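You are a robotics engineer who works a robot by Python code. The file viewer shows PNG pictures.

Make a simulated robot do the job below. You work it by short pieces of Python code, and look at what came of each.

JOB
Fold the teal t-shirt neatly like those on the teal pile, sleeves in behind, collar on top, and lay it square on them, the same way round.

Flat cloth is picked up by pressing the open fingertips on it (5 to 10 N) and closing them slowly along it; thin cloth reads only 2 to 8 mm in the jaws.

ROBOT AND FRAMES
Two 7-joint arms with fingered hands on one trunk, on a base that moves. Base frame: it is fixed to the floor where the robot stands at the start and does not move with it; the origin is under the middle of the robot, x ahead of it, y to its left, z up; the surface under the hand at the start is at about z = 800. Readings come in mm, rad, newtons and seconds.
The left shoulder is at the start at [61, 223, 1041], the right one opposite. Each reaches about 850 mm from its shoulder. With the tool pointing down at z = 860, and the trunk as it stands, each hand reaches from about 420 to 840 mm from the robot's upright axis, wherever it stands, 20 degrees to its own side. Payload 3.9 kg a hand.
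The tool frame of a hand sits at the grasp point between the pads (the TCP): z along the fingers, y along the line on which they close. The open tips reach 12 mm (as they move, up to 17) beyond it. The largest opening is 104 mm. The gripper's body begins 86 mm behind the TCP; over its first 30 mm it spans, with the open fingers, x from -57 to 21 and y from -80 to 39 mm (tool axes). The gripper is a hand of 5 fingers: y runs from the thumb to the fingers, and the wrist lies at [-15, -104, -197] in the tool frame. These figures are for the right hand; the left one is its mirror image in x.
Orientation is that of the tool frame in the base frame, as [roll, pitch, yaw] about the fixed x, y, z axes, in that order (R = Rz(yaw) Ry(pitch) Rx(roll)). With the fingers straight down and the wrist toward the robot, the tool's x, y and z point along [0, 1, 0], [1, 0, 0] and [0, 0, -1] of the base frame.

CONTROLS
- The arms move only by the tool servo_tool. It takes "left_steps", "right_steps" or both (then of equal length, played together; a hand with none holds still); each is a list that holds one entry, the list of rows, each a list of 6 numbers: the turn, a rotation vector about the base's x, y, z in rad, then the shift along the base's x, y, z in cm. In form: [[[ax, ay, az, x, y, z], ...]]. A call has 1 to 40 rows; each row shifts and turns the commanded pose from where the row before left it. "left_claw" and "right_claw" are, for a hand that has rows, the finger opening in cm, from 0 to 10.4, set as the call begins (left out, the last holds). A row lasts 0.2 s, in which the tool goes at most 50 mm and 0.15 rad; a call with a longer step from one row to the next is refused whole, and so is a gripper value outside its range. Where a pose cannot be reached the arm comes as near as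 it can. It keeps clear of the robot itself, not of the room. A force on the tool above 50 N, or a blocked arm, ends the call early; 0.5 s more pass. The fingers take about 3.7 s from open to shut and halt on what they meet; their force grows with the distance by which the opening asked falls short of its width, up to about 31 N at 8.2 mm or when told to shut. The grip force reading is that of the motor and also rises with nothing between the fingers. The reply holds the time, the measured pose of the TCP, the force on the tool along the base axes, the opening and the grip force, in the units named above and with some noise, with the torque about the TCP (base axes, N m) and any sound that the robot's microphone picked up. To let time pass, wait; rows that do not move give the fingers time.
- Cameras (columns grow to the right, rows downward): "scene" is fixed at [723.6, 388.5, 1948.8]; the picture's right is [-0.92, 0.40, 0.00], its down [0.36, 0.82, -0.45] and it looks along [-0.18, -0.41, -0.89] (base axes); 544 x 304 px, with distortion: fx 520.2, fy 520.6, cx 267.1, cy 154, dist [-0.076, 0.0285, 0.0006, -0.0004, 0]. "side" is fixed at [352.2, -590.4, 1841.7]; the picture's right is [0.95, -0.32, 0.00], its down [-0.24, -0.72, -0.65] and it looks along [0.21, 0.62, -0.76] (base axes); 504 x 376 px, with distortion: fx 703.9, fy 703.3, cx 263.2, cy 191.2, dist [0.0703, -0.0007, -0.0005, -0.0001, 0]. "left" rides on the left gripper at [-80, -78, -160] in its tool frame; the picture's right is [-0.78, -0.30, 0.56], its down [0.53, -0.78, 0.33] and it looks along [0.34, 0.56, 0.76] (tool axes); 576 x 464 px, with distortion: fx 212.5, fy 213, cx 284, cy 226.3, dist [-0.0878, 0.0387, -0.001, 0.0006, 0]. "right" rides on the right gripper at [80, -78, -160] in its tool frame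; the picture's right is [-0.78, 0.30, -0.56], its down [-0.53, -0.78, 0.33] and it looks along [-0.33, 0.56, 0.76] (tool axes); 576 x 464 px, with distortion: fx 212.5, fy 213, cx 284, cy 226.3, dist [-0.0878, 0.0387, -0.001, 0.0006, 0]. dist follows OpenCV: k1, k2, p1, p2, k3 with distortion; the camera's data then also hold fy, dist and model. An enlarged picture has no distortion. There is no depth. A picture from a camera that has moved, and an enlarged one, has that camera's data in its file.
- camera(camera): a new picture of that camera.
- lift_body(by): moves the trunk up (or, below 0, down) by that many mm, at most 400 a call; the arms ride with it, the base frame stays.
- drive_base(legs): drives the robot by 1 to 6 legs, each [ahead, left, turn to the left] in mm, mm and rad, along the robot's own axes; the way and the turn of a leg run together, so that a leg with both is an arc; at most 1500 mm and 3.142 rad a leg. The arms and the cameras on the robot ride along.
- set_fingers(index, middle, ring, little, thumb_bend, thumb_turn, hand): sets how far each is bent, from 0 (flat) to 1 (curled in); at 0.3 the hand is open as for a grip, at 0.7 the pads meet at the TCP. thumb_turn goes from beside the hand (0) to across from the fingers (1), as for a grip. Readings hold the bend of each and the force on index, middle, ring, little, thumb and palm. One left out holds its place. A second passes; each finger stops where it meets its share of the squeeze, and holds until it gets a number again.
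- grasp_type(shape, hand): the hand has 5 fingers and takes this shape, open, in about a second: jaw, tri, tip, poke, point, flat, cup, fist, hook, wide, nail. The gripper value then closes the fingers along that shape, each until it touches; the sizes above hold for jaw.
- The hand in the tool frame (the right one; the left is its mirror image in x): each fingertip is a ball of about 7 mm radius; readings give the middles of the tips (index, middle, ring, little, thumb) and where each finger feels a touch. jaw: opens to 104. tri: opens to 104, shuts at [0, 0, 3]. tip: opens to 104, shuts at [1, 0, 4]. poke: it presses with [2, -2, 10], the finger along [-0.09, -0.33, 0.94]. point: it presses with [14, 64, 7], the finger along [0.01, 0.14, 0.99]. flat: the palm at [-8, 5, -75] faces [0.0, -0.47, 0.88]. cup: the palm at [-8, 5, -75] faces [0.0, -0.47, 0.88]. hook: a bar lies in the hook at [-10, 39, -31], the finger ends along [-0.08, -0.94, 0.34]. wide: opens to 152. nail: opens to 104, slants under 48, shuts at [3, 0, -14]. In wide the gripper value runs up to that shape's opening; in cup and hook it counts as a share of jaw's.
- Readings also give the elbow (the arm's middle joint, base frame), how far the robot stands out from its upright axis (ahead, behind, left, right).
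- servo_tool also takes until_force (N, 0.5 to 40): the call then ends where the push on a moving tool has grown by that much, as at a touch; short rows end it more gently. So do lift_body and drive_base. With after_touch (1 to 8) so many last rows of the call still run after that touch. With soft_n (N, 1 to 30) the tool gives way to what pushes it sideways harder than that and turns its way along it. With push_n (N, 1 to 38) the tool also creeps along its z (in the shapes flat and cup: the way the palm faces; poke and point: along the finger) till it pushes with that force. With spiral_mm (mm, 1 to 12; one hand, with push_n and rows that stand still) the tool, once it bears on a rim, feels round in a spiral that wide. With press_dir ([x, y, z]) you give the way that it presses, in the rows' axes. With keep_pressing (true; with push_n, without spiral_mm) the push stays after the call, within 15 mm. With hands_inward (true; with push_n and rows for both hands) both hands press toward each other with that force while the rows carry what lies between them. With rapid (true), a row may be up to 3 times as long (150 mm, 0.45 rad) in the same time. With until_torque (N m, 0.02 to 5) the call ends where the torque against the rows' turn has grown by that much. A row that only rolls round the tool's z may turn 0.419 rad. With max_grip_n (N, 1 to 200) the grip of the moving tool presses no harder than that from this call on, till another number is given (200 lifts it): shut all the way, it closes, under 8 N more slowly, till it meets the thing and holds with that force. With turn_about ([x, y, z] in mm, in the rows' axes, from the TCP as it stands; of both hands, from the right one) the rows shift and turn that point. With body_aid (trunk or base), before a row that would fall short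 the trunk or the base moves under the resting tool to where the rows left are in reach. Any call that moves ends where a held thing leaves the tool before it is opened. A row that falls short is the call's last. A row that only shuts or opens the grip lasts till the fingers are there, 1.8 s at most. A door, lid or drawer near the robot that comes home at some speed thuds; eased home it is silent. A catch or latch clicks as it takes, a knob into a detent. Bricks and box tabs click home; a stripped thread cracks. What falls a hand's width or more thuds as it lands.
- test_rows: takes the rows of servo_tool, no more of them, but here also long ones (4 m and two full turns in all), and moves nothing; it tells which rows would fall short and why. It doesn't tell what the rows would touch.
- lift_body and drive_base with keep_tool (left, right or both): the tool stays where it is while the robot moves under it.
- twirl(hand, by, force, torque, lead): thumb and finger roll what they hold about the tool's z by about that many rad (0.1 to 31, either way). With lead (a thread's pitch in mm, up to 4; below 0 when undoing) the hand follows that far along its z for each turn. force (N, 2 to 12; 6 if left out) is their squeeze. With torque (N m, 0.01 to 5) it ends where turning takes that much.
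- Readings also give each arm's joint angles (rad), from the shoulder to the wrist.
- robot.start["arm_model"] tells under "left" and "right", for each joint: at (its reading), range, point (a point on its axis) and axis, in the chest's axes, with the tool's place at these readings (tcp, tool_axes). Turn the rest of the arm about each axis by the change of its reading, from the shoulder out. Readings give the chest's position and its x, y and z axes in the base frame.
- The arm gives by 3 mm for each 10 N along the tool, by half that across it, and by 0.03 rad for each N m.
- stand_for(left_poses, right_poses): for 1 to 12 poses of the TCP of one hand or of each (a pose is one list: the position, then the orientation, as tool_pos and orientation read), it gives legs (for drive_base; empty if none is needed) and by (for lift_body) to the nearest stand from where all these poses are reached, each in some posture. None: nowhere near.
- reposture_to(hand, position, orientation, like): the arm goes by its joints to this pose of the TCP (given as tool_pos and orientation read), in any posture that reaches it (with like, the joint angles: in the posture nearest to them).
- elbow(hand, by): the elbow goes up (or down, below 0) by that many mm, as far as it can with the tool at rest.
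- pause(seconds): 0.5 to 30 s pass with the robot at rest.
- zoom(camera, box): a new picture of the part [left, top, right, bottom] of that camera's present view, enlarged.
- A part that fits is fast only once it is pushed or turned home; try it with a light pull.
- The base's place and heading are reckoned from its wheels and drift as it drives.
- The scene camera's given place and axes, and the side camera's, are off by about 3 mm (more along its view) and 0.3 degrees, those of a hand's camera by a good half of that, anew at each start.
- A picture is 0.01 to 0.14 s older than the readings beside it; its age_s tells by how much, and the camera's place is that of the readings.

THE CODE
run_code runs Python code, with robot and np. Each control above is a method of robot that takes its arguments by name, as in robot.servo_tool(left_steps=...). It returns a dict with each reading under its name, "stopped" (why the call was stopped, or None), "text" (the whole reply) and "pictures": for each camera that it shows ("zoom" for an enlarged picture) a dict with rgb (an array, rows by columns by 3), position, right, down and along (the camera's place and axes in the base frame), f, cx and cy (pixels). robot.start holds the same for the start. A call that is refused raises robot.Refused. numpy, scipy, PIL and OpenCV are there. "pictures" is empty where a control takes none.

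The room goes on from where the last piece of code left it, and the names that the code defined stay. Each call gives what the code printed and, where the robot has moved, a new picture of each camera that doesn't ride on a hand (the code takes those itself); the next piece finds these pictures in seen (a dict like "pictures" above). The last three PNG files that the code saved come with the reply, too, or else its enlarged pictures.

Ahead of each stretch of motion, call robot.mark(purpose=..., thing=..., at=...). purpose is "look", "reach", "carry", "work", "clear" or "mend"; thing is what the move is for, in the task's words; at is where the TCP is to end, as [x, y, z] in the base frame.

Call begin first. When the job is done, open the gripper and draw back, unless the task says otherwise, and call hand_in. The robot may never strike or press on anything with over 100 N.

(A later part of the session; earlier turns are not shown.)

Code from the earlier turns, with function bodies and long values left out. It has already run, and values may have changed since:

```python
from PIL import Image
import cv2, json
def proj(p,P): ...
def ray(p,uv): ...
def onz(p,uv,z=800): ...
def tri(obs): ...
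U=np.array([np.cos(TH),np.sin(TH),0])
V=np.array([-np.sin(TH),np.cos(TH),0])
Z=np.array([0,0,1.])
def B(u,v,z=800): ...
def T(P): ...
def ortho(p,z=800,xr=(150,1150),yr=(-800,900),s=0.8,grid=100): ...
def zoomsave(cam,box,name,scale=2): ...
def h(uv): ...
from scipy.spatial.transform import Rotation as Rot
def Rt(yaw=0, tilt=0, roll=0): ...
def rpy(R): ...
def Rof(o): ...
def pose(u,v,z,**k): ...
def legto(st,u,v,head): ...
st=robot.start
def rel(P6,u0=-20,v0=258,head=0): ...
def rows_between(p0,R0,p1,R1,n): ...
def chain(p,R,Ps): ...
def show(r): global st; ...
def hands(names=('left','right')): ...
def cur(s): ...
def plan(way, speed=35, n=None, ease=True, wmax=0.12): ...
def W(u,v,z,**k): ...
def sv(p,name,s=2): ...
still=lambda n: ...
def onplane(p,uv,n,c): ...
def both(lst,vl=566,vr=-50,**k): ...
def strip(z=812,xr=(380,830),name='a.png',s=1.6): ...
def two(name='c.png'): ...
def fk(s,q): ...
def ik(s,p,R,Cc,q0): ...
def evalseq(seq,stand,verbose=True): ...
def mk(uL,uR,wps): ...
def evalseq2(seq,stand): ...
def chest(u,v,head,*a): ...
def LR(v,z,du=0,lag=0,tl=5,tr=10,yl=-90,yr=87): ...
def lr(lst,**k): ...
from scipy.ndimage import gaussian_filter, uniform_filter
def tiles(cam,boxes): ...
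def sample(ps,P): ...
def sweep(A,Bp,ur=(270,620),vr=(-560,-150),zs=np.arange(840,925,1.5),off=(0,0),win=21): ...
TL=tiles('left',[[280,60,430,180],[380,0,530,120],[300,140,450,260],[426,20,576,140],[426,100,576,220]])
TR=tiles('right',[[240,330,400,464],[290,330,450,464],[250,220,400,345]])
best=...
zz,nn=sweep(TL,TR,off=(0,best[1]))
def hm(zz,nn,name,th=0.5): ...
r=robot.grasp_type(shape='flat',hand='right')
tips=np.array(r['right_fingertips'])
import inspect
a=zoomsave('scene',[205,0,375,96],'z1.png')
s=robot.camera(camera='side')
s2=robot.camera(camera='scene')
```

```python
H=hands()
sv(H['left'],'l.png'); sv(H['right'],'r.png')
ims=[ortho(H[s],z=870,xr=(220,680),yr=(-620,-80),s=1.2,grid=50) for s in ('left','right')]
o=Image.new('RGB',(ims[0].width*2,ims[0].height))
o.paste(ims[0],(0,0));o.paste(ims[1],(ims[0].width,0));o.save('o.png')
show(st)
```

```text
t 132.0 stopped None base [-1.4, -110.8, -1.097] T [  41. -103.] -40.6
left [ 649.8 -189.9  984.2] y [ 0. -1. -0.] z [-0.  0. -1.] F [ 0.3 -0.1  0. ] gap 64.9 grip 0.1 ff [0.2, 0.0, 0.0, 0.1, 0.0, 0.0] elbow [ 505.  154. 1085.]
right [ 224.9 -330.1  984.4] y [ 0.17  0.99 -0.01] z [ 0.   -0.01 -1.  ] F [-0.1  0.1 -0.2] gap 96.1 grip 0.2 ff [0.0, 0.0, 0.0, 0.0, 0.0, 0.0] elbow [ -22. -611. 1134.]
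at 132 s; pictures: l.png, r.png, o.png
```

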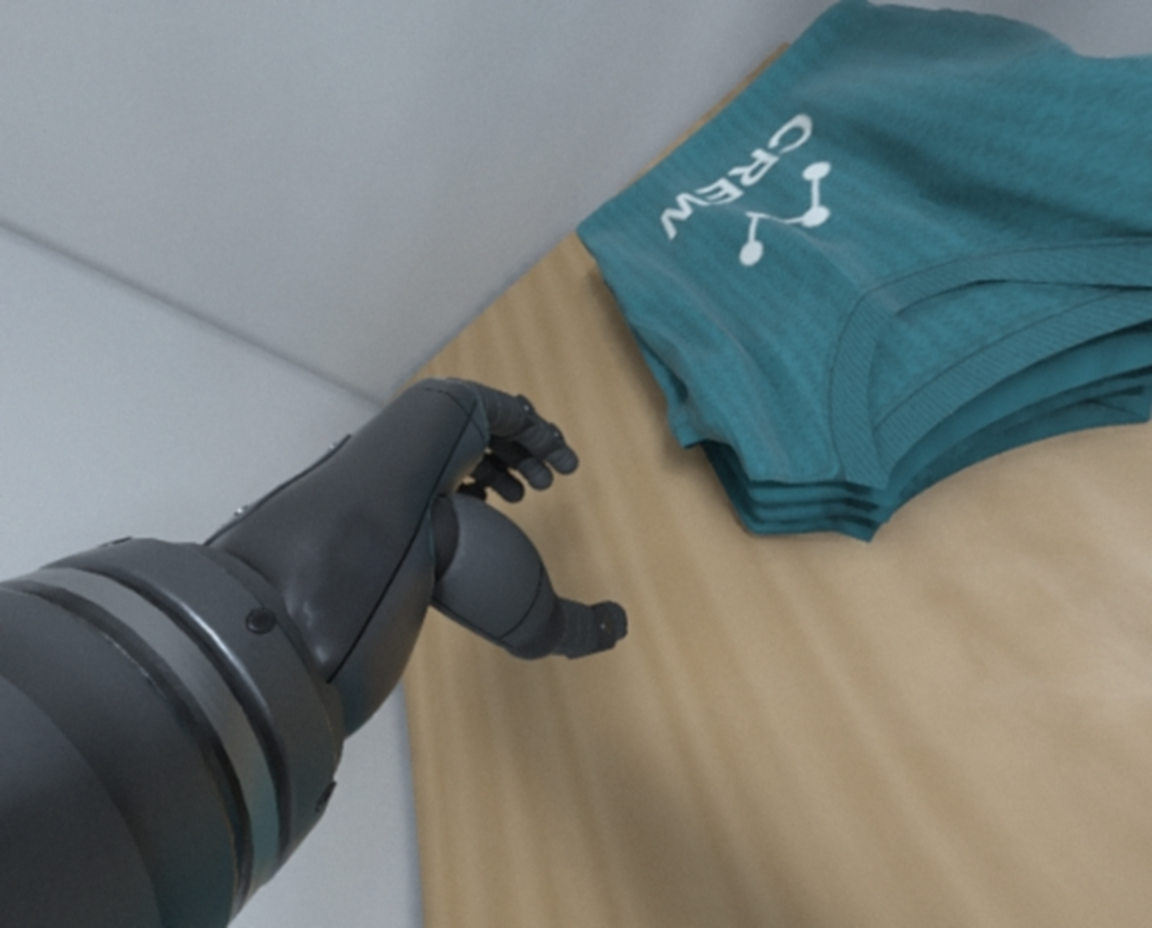

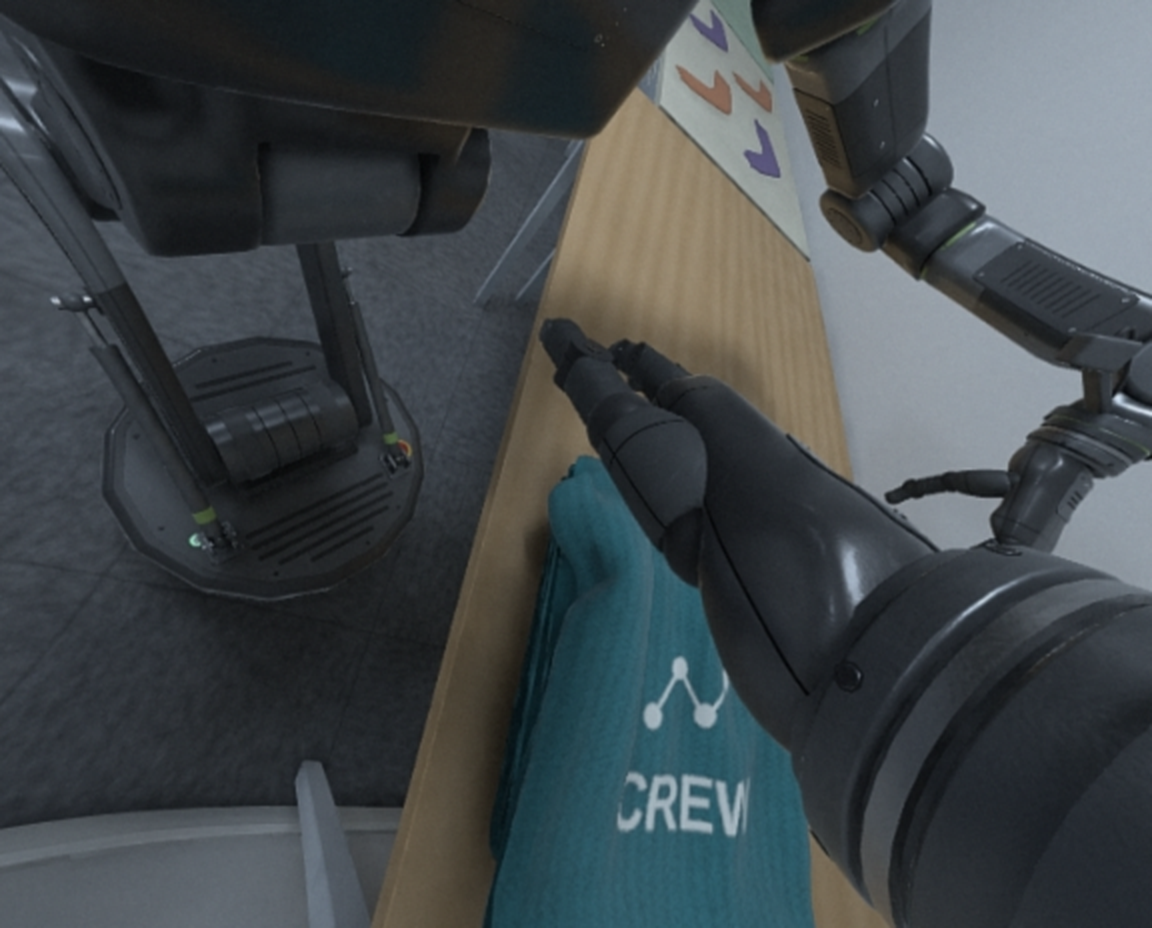

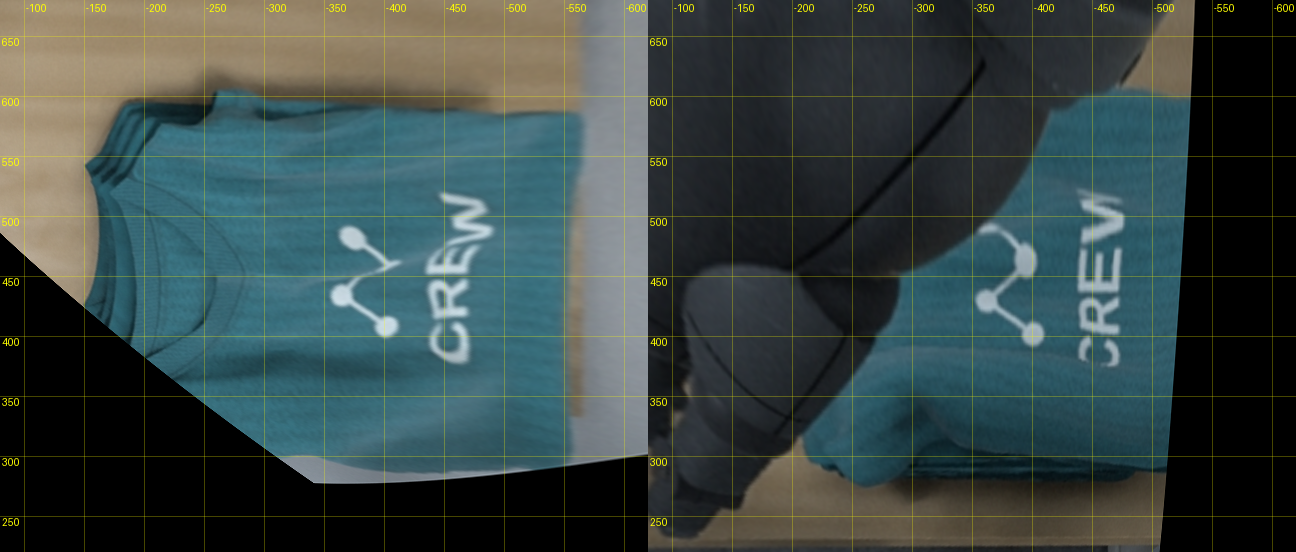

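```python
for tl,off in ((-55,(70,-11,-75)),(-45,(82,-11,-61))):
  for yw in (0,):
    a=np.array([262,-252,871])-off; b=np.array([338,-252,871])-off
    kw=plan({'right':[W(a[0]+5,a[1]-30,a[2]+35,yaw=25,tilt=tl*0.7),W(*a,yaw=yw,tilt=tl),W(*b,yaw=yw,tilt=tl)]})
    print(tl,a,b,len(kw['right_steps'][0]))
    print(robot.test_rows(**kw)['text'])
print(st['text'])
```

```text
-55 [ 192 -241  946] [ 268 -241  946] 19
every row is in reach
right fingertips at the last pose, as now bent (base frame): [[228.0, -343.0, 882.0], [216.0, -362.0, 872.0], [210.0, -383.0, 881.0], [199.0, -401.0, 905.0], [237.0, -307.0, 929.0]]
-45 [ 180 -241  932] [ 256 -241  932] 18
every row is in reach
right fingertips at the last pose, as now bent (base frame): [[226.0, -342.0, 881.0], [216.0, -362.0, 871.0], [208.0, -382.0, 880.0], [193.0, -399.0, 903.0], [228.0, -303.0, 927.0]]
clock: 132.0
left_tool_pos: [529.1, -422.3, 984.2]
left_orientation: [3.142, 0.0, -0.389]
left_ft_force: [0.2, -0.2, 0.0]
left_moment: [0.01, 0.03, -0.02]
left_finger_gap: 64.9
left_grasp_force: 0.1
left_shape: jaw
left_bend: [0.45, 0.45, 0.45, 0.45, 0.45, 1.0]
left_finger forces: [0.2, 0.0, 0.0, 0.1, 0.0, 0.0]
left_fingertips: [[-6.1, 39.2, 3.3], [10.5, 39.2, 3.4], [27.3, 40.3, -0.6], [43.0, 41.6, -11.9], [0.7, -41.1, 3.4]]
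left_joint angles: [1.094, 1.033, -0.74, 1.545, 1.593, -1.351, -0.496]
left_elbow: [526.0, -49.0, 1085.0]
right_tool_pos: [82.8, -390.7, 984.4]
right_orientation: [-3.136, 0.004, 2.58]
right_ft_force: [-0.1, 0.1, -0.2]
right_moment: [0.0, -0.02, 0.0]
right_finger_gap: 96.1
right_grasp_force: 0.2
right_shape: flat
right_bend: [0.01, 0.04, 0.03, 0.04, 0.32, 0.06]
right_finger forces: [0.0, 0.0, 0.0, 0.0, 0.0, 0.0]
right_fingertips: [[10.9, 95.4, -22.9], [-11.1, 101.1, -14.4], [-33.2, 94.6, -20.9], [-52.7, 72.5, -32.2], [48.0, 53.1, -46.0]]
right_joint angles: [1.494, 0.728, -1.353, 2.142, 1.981, -1.241, -0.738]
right_elbow: [-252.0, -557.0, 1134.0]
trunk travel left (down, up): [-278.0, 113.0]
robot x, y, heading: [-1.4, -110.8, -1.097]
stands out: [590.0, 380.0, 570.0, 490.0]
chest position: [-7.8, -98.7, 1162.9]
chest axes: [[0.4586, -0.8873, -0.0492], [0.8884, 0.4592, -0.001], [0.0235, -0.0432, 0.9988]]
at 132 s; pictures: scene, side
```

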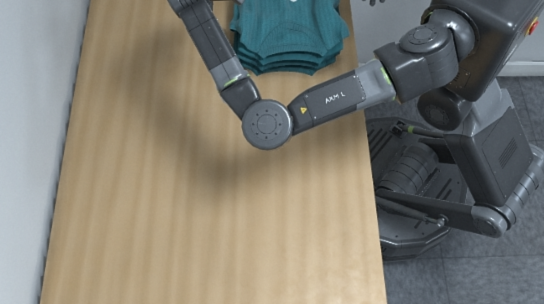

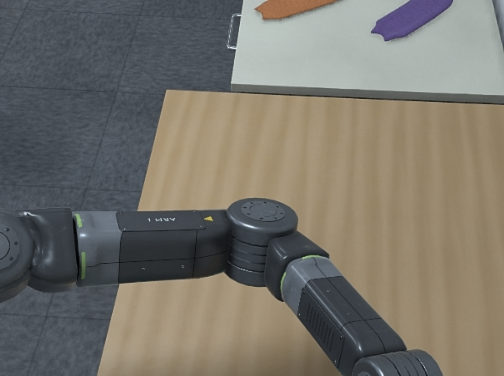

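```python
off=np.array((76,-11,-68));tl=-50
a=np.array([262,-252,871])-off; b=np.array([338,-252,871])-off
way=[W(a[0]+5,a[1]-30,a[2]+35,yaw=25,tilt=tl*0.7),W(*a,yaw=0,tilt=tl)]
kw=plan({'right':way})
p,R=cur('right')
tips=np.array(st['right_fingertips'])
for row in kw['right_steps'][0]:
    R=Rot.from_rotvec(row[:3]).as_matrix()@R;p=p+np.array(row[3:])*10
    print(T(p).round(),[T(p+R@t).round().tolist() for t in tips[[1,3]]],'wr',T(p+R@np.array([-15,-104,-197])).round(),'cam',T(p+R@np.array([80,-78,-160])).round())
```

```text
[ 223. -328.  984.] [[255.0, -231.0, 996.0], [290.0, -267.0, 1014.0]] wr [ 219. -429. 1184.] cam [ 131. -385. 1147.]
[ 220. -324.  984.] [[258.0, -229.0, 992.0], [291.0, -267.0, 1010.0]] wr [ 215. -417. 1187.] cam [ 129. -369. 1151.]
[ 215. -318.  984.] [[263.0, -227.0, 985.0], [293.0, -267.0, 1004.0]] wr [ 210. -400. 1192.] cam [ 127. -345. 1156.]
[ 211. -313.  983.] [[267.0, -226.0, 978.0], [294.0, -268.0, 998.0]] wr [ 207. -383. 1195.] cam [ 129. -322. 1160.]
[ 208. -306.  983.] [[271.0, -227.0, 970.0], [295.0, -269.0, 992.0]] wr [ 206. -366. 1198.] cam [ 132. -300. 1162.]
[ 204. -300.  982.] [[274.0, -228.0, 963.0], [295.0, -272.0, 985.0]] wr [ 206. -348. 1200.] cam [ 137. -277. 1163.]
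[ 201. -294.  980.] [[277.0, -230.0, 955.0], [294.0, -274.0, 979.0]] wr [ 207. -331. 1200.] cam [ 144. -256. 1163.]
[ 198. -288.  979.] [[279.0, -232.0, 947.0], [293.0, -277.0, 973.0]] wr [ 210. -314. 1200.] cam [ 153. -235. 1161.]
[ 195. -282.  977.] [[279.0, -236.0, 940.0], [290.0, -280.0, 968.0]] wr [ 214. -298. 1199.] cam [ 163. -216. 1158.]
[ 193. -275.  975.] [[279.0, -240.0, 932.0], [287.0, -284.0, 962.0]] wr [ 219. -283. 1197.] cam [ 174. -198. 1154.]
[ 190. -269.  973.] [[277.0, -244.0, 925.0], [282.0, -287.0, 956.0]] wr [ 226. -271. 1193.] cam [ 188. -184. 1149.]
[ 188. -262.  968.] [[275.0, -246.0, 914.0], [277.0, -289.0, 946.0]] wr [ 237. -266. 1186.] cam [ 205. -175. 1142.]
[ 187. -255.  959.] [[271.0, -249.0, 901.0], [271.0, -292.0, 933.0]] wr [ 248. -261. 1174.] cam [ 223. -169. 1131.]
[ 186. -248.  950.] [[267.0, -251.0, 886.0], [265.0, -293.0, 919.0]] wr [ 259. -258. 1161.] cam [ 240. -164. 1117.]
[ 186. -243.  942.] [[264.0, -252.0, 876.0], [260.0, -294.0, 909.0]] wr [ 267. -257. 1150.] cam [ 253. -162. 1107.]
[ 186. -241.  939.] [[262.0, -252.0, 871.0], [257.0, -294.0, 904.0]] wr [ 270. -256. 1145.] cam [ 258. -161. 1102.]
at 132 s; pictures: none, as the robot has not moved
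```

```python
a=np.array([260,-252,872])-off
way=[W(a[0]+3,a[1]-30,a[2]+35,yaw=25,tilt=tl*0.7),W(*a,yaw=0,tilt=tl)]
robot.mark(purpose='mend',thing='teal t-shirt (shoulder corner that sticks out)',at=[float(x) for x in B(*(a+[75,0,0]))])
r=robot.servo_tool(**plan({'right':way}));show(r);print('reach' in r['text'])
p,R=cur('right');print([T(p+R@np.array(t)).round().tolist() for t in st['right_fingertips']])
H=hands();sv(H['right'],'r.png');sv(H['left'],'l.png')
z=zoomsave('scene',[205,0,375,96],'z1.png')
```

```text
t 135.8 stopped None base [-1.4, -110.8, -1.097] T [  41. -103.] -40.6
left [ 650.1 -189.7  984.8] y [ 0. -1. -0.] z [-0.  0. -1.] F [0.1 0.  0.1] gap 64.9 grip 0.0 ff [0.0, 0.1, 0.0, 0.1, 0.0, 0.0] elbow [ 506.  155. 1088.]
right [ 183.7 -240.9  940.5] y [ 0.64 -0.01 -0.77] z [-0.77  0.   -0.64] F [-0.3  0.1 -0.8] gap 96.1 grip 0.0 ff [0.0, 0.1, 0.0, 0.0, 0.0, 0.1] elbow [ 139. -526. 1208.]
False
[[264.0, -230.0, 883.0], [267.0, -253.0, 872.0], [264.0, -274.0, 880.0], [256.0, -295.0, 906.0], [256.0, -201.0, 926.0]]
at 136 s; pictures: scene, side, r.png, l.png, z1.png
```

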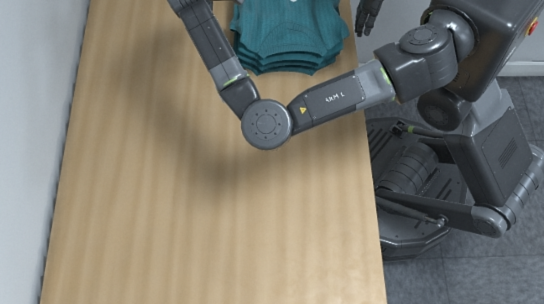

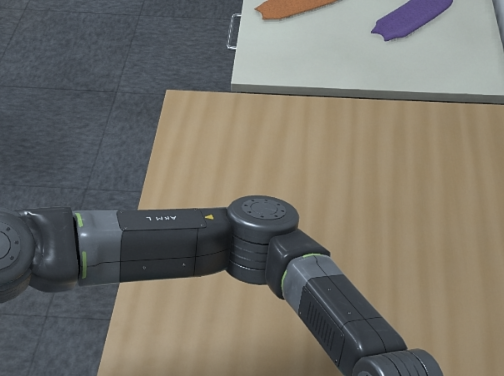

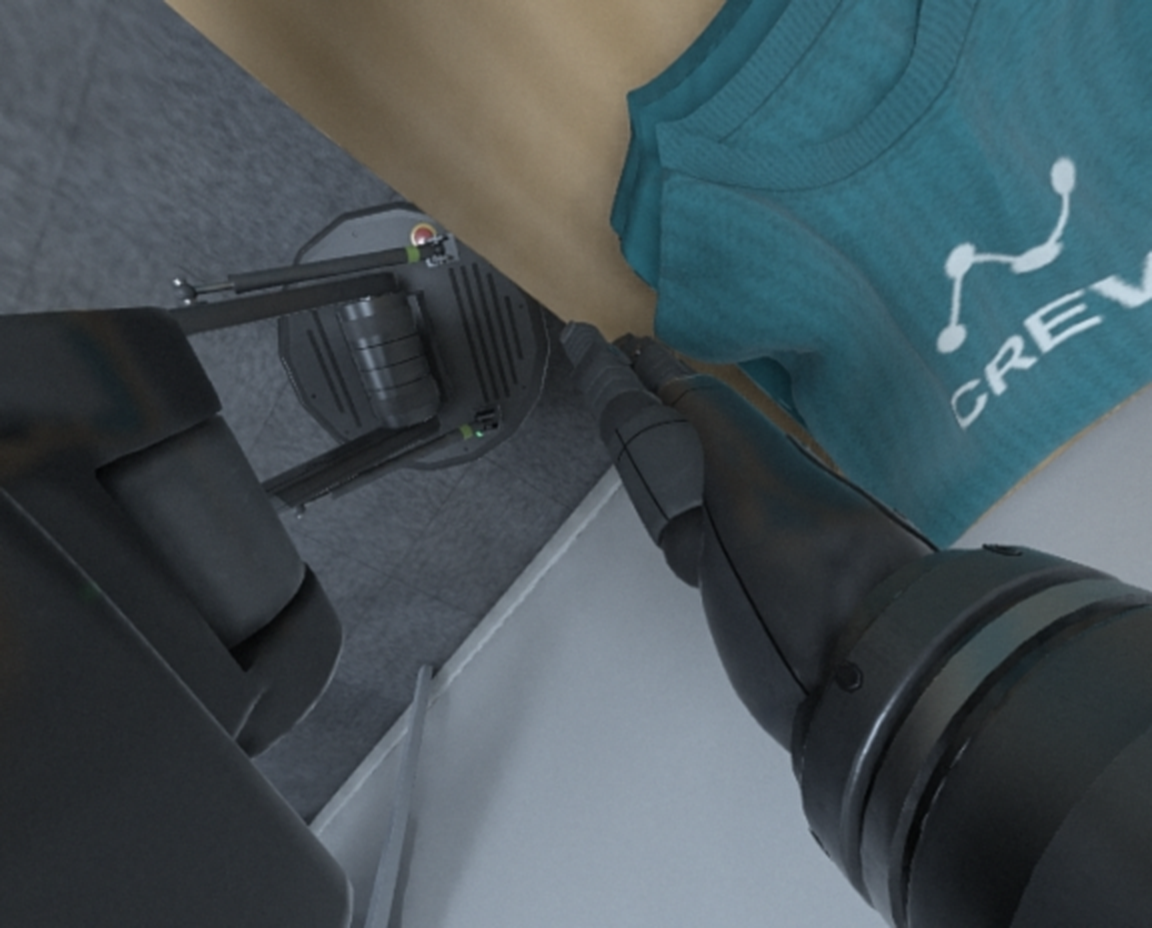

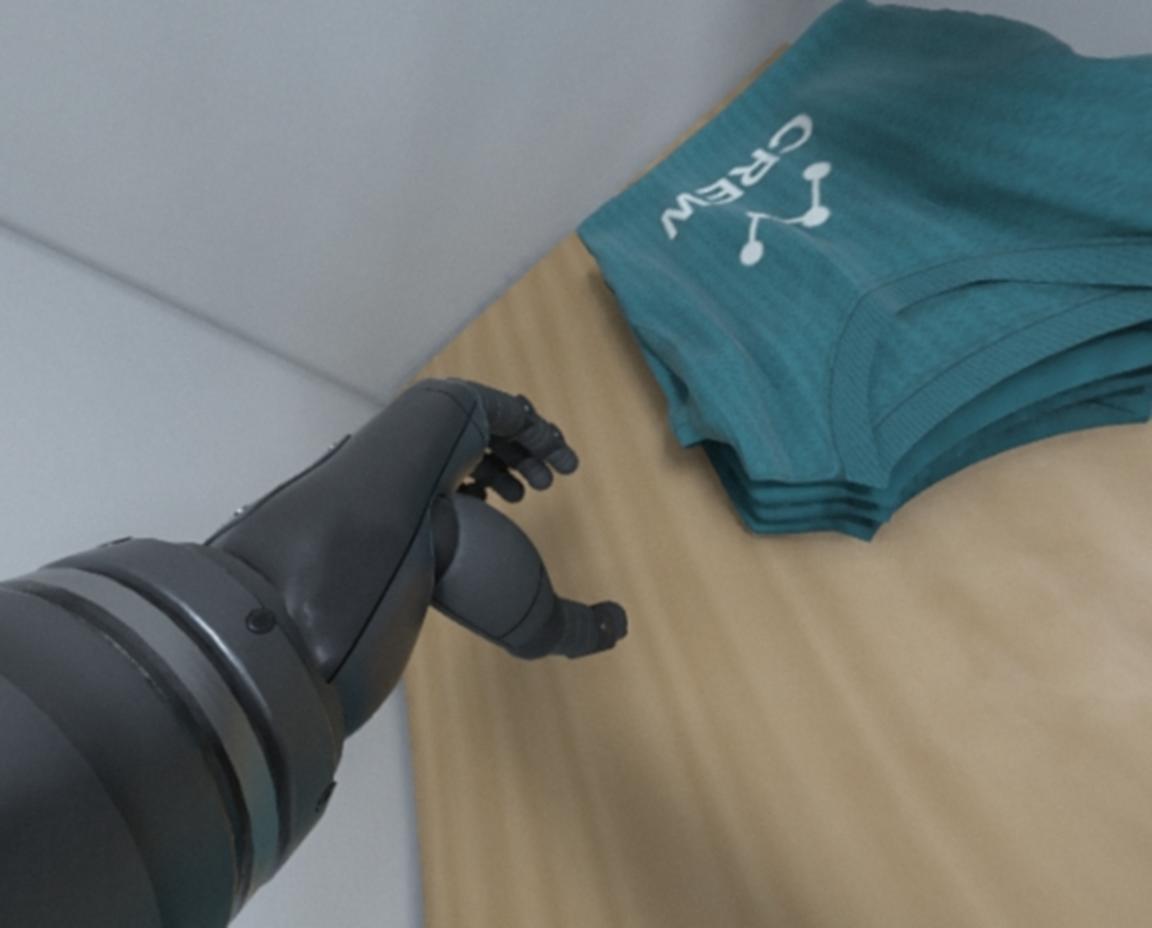

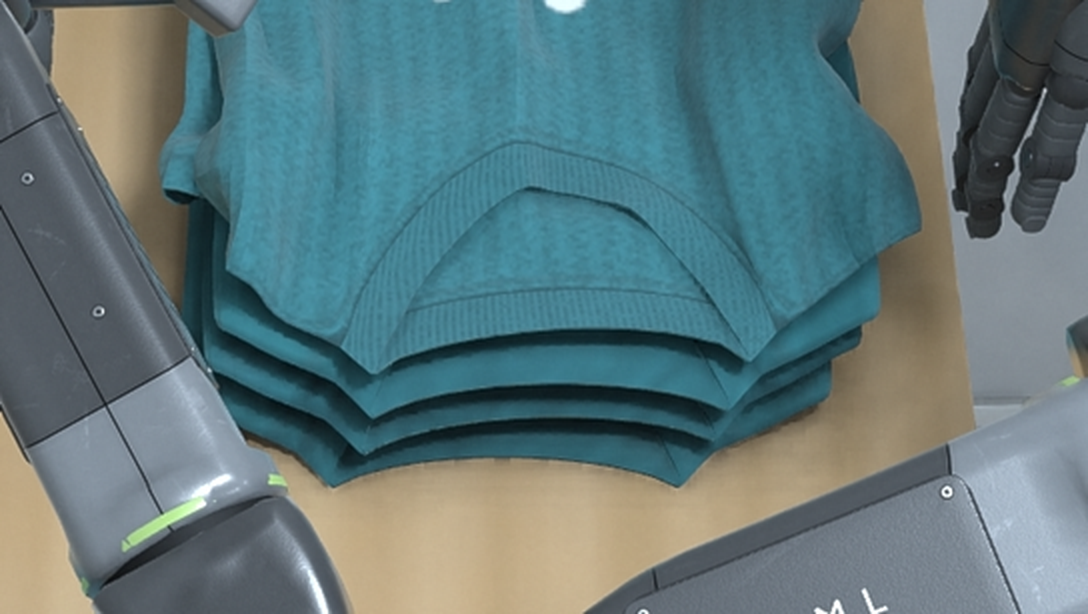

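```python
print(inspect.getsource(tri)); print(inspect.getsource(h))
for zz,rr in (((920,232),(655,335)),((752,360),(657,125)),((878,316),(612,222)),((530,187),(912,70))):
    print(tri(z,h(zz),H['right'],h(rr)) if True else None)
```

```text
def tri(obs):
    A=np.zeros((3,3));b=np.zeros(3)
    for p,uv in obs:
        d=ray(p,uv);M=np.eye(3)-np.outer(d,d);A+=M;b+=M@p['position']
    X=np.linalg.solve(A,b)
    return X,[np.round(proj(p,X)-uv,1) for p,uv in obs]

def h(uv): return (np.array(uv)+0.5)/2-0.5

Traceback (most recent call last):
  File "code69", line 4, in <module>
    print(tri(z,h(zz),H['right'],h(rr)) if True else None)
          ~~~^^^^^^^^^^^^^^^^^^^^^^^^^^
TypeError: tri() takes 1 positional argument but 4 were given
at 136 s; pictures: none, as the robot has not moved
```

```python
for zz,rr in (((920,232),(655,335)),((752,360),(657,125)),((878,316),(612,222)),((530,187),(912,70))):
    X,e=tri([(z,h(zz)),(H['right'],h(rr))]);print(T(X).round(1),e)
im=ortho(H['right'],z=868,xr=(220,560),yr=(-580,-120),s=2,grid=50);im.save('o.png')
```

```text
[ 284.4 -242.4  873.2] [array([3. , 2.2]), array([ 2.8, -0.7])]
[ 358.3 -178.1  872.9] [array([3.3, 3.1]), array([ 3.9, -1.1])]
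[ 308.5 -185.9  890.6] [array([3.8, 2.5]), array([ 3.8, -1.4])]
[ 446.6 -257.5  884.3] [array([1.7, 4.8]), array([ 5.4, -0.2])]
at 136 s; pictures: o.png
```

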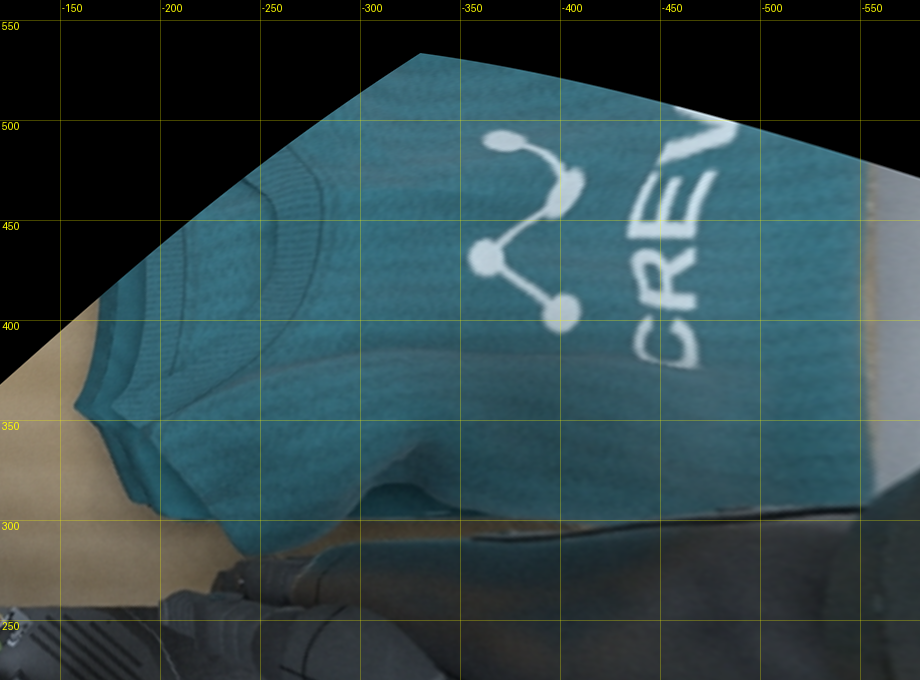

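```python
p0=T(cur('right')[0])
r=robot.servo_tool(**plan({'right':[W(p0[0]+12,p0[1]+5,p0[2]-2,yaw=0,tilt=tl),W(p0[0]+62,p0[1]+5,p0[2]-2,yaw=0,tilt=tl)]},speed=8),until_force=3);show(r);print('reach' in r['text'])
p,R=cur('right');print([T(p+R@np.array(t)).round().tolist() for t in st['right_fingertips']])
H=hands();sv(H['right'],'r.png');sv(H['left'],'l.png')
z=zoomsave('scene',[205,0,375,96],'z1.png')
```

```text
t 138.9 stopped None base [-1.4, -110.8, -1.097] T [  41. -103.] -40.6
left [ 650.2 -189.7  984.7] y [ 0. -1. -0.] z [-0.  0. -1.] F [ 0.2 -0.   0.1] gap 64.9 grip 0.1 ff [0.0, 0.1, 0.0, 0.1, 0.0, 0.0] elbow [ 506.  155. 1088.]
right [ 246.5 -235.9  938.5] y [ 0.64  0.   -0.77] z [-0.77 -0.   -0.64] F [-0.5  0.5 -0.7] gap 96.1 grip 0.1 ff [0.0, 0.0, 0.0, 0.0, 0.1, 0.0] elbow [ 163. -501. 1199.]
False
[[327.0, -224.0, 881.0], [330.0, -247.0, 869.0], [327.0, -268.0, 878.0], [319.0, -289.0, 904.0], [319.0, -195.0, 925.0]]
at 139 s; pictures: scene, side, r.png, l.png, z1.png
```

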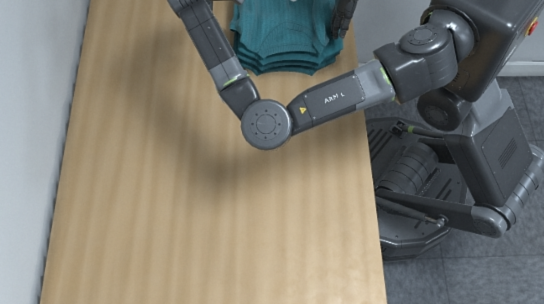

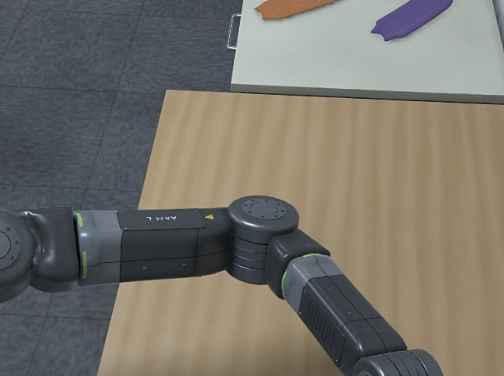

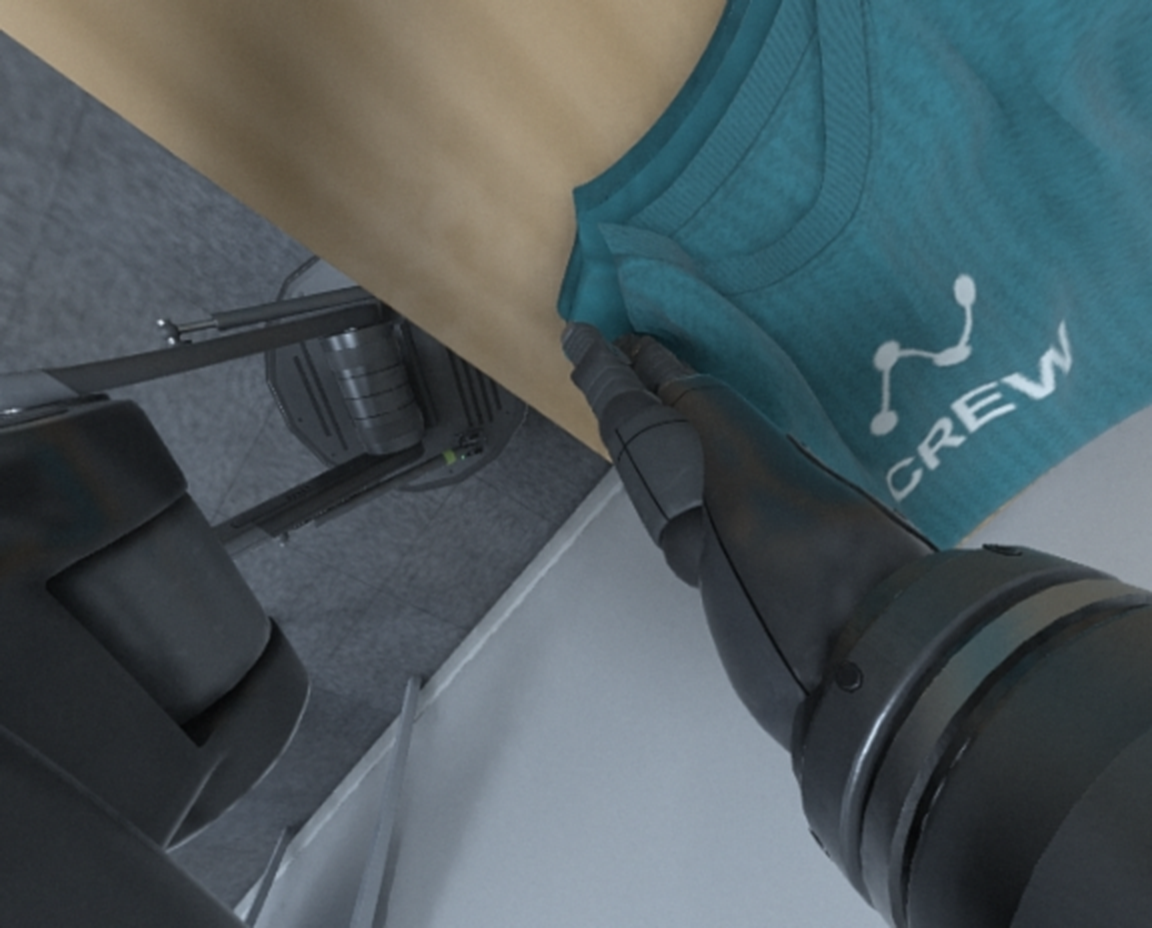

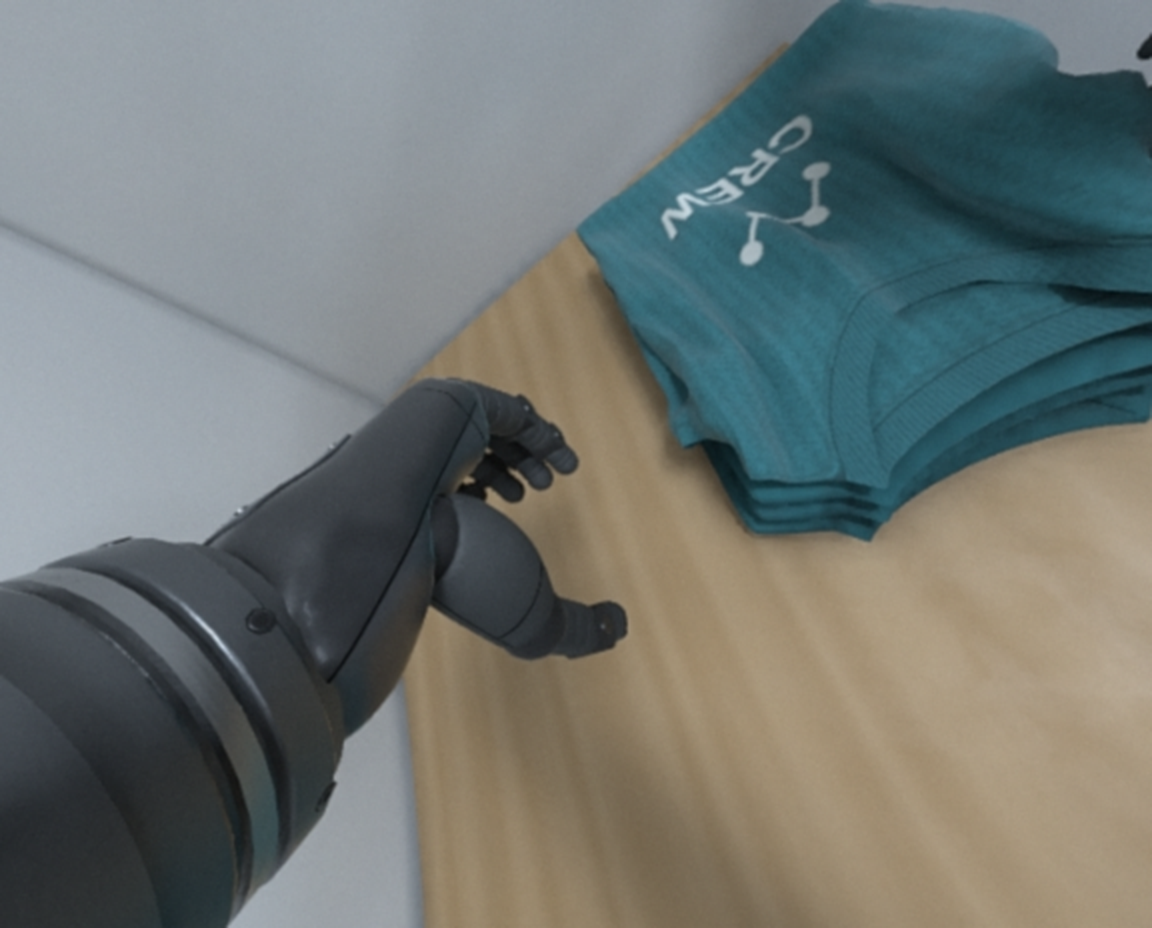

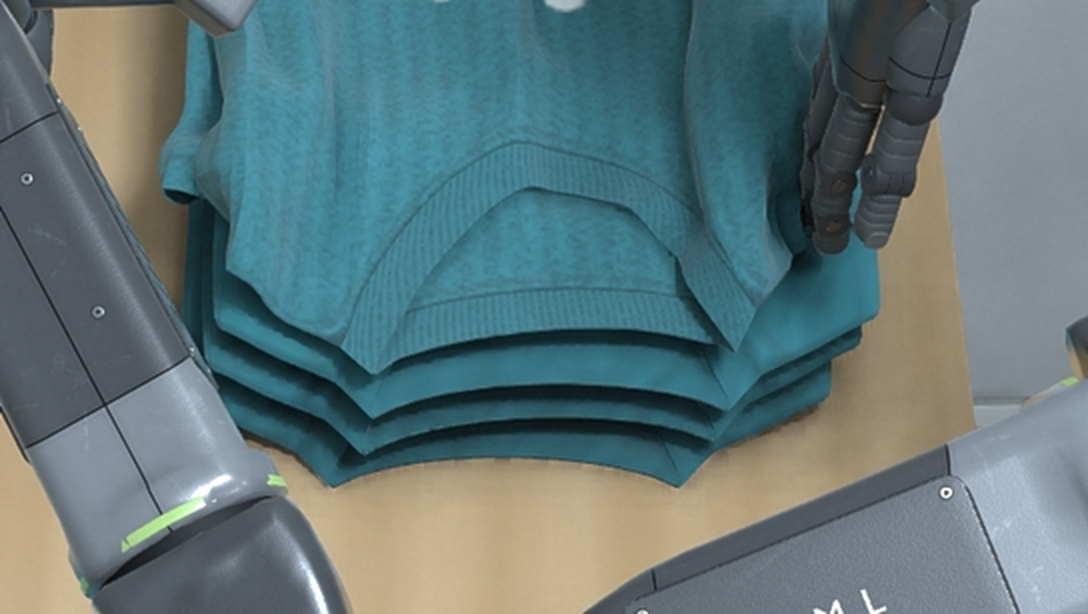

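```python
p0=T(cur('right')[0])
robot.mark(purpose='clear',thing='teal t-shirt',at=[float(x) for x in B(p0[0]-55,p0[1]-15,p0[2]+25)])
kw=plan({'right':[W(p0[0]-35,p0[1],p0[2]+3,yaw=0,tilt=tl),W(p0[0]-55,p0[1]-15,p0[2]+25,yaw=10,tilt=tl+8)]},speed=14)
print(robot.test_rows(**kw)['text'])
r=robot.servo_tool(**kw);show(r);print('reach' in r['text'])
H=hands();sv(H['right'],'r.png');sv(H['left'],'l.png')
z=zoomsave('scene',[205,0,375,96],'z1.png')
```

```text
every row is in reach
right fingertips at the last pose, as now bent (base frame): [[170.0, -312.0, 918.0], [169.0, -335.0, 907.0], [160.0, -356.0, 916.0], [145.0, -374.0, 939.0], [162.0, -281.0, 960.0]]
t 140.7 stopped None base [-1.4, -110.8, -1.097] T [  41. -103.] -40.6
left [ 650.2 -189.9  984.4] y [ 0. -1. -0.] z [-0.  0. -1.] F [ 0.1  0.3 -0.1] gap 64.9 grip 0.1 ff [0.1, 0.1, 0.0, 0.0, 0.0, 0.1] elbow [ 505.  155. 1089.]
right [ 191.3 -250.8  963. ] y [ 0.74  0.13 -0.66] z [-0.65 -0.11 -0.75] F [-0.2  0.4 -0.5] gap 96.1 grip 0.0 ff [0.0, 0.0, 0.0, 0.0, 0.1, 0.1] elbow [ 126. -533. 1227.]
False
at 141 s; pictures: scene, side, r.png, l.png, z1.png
```

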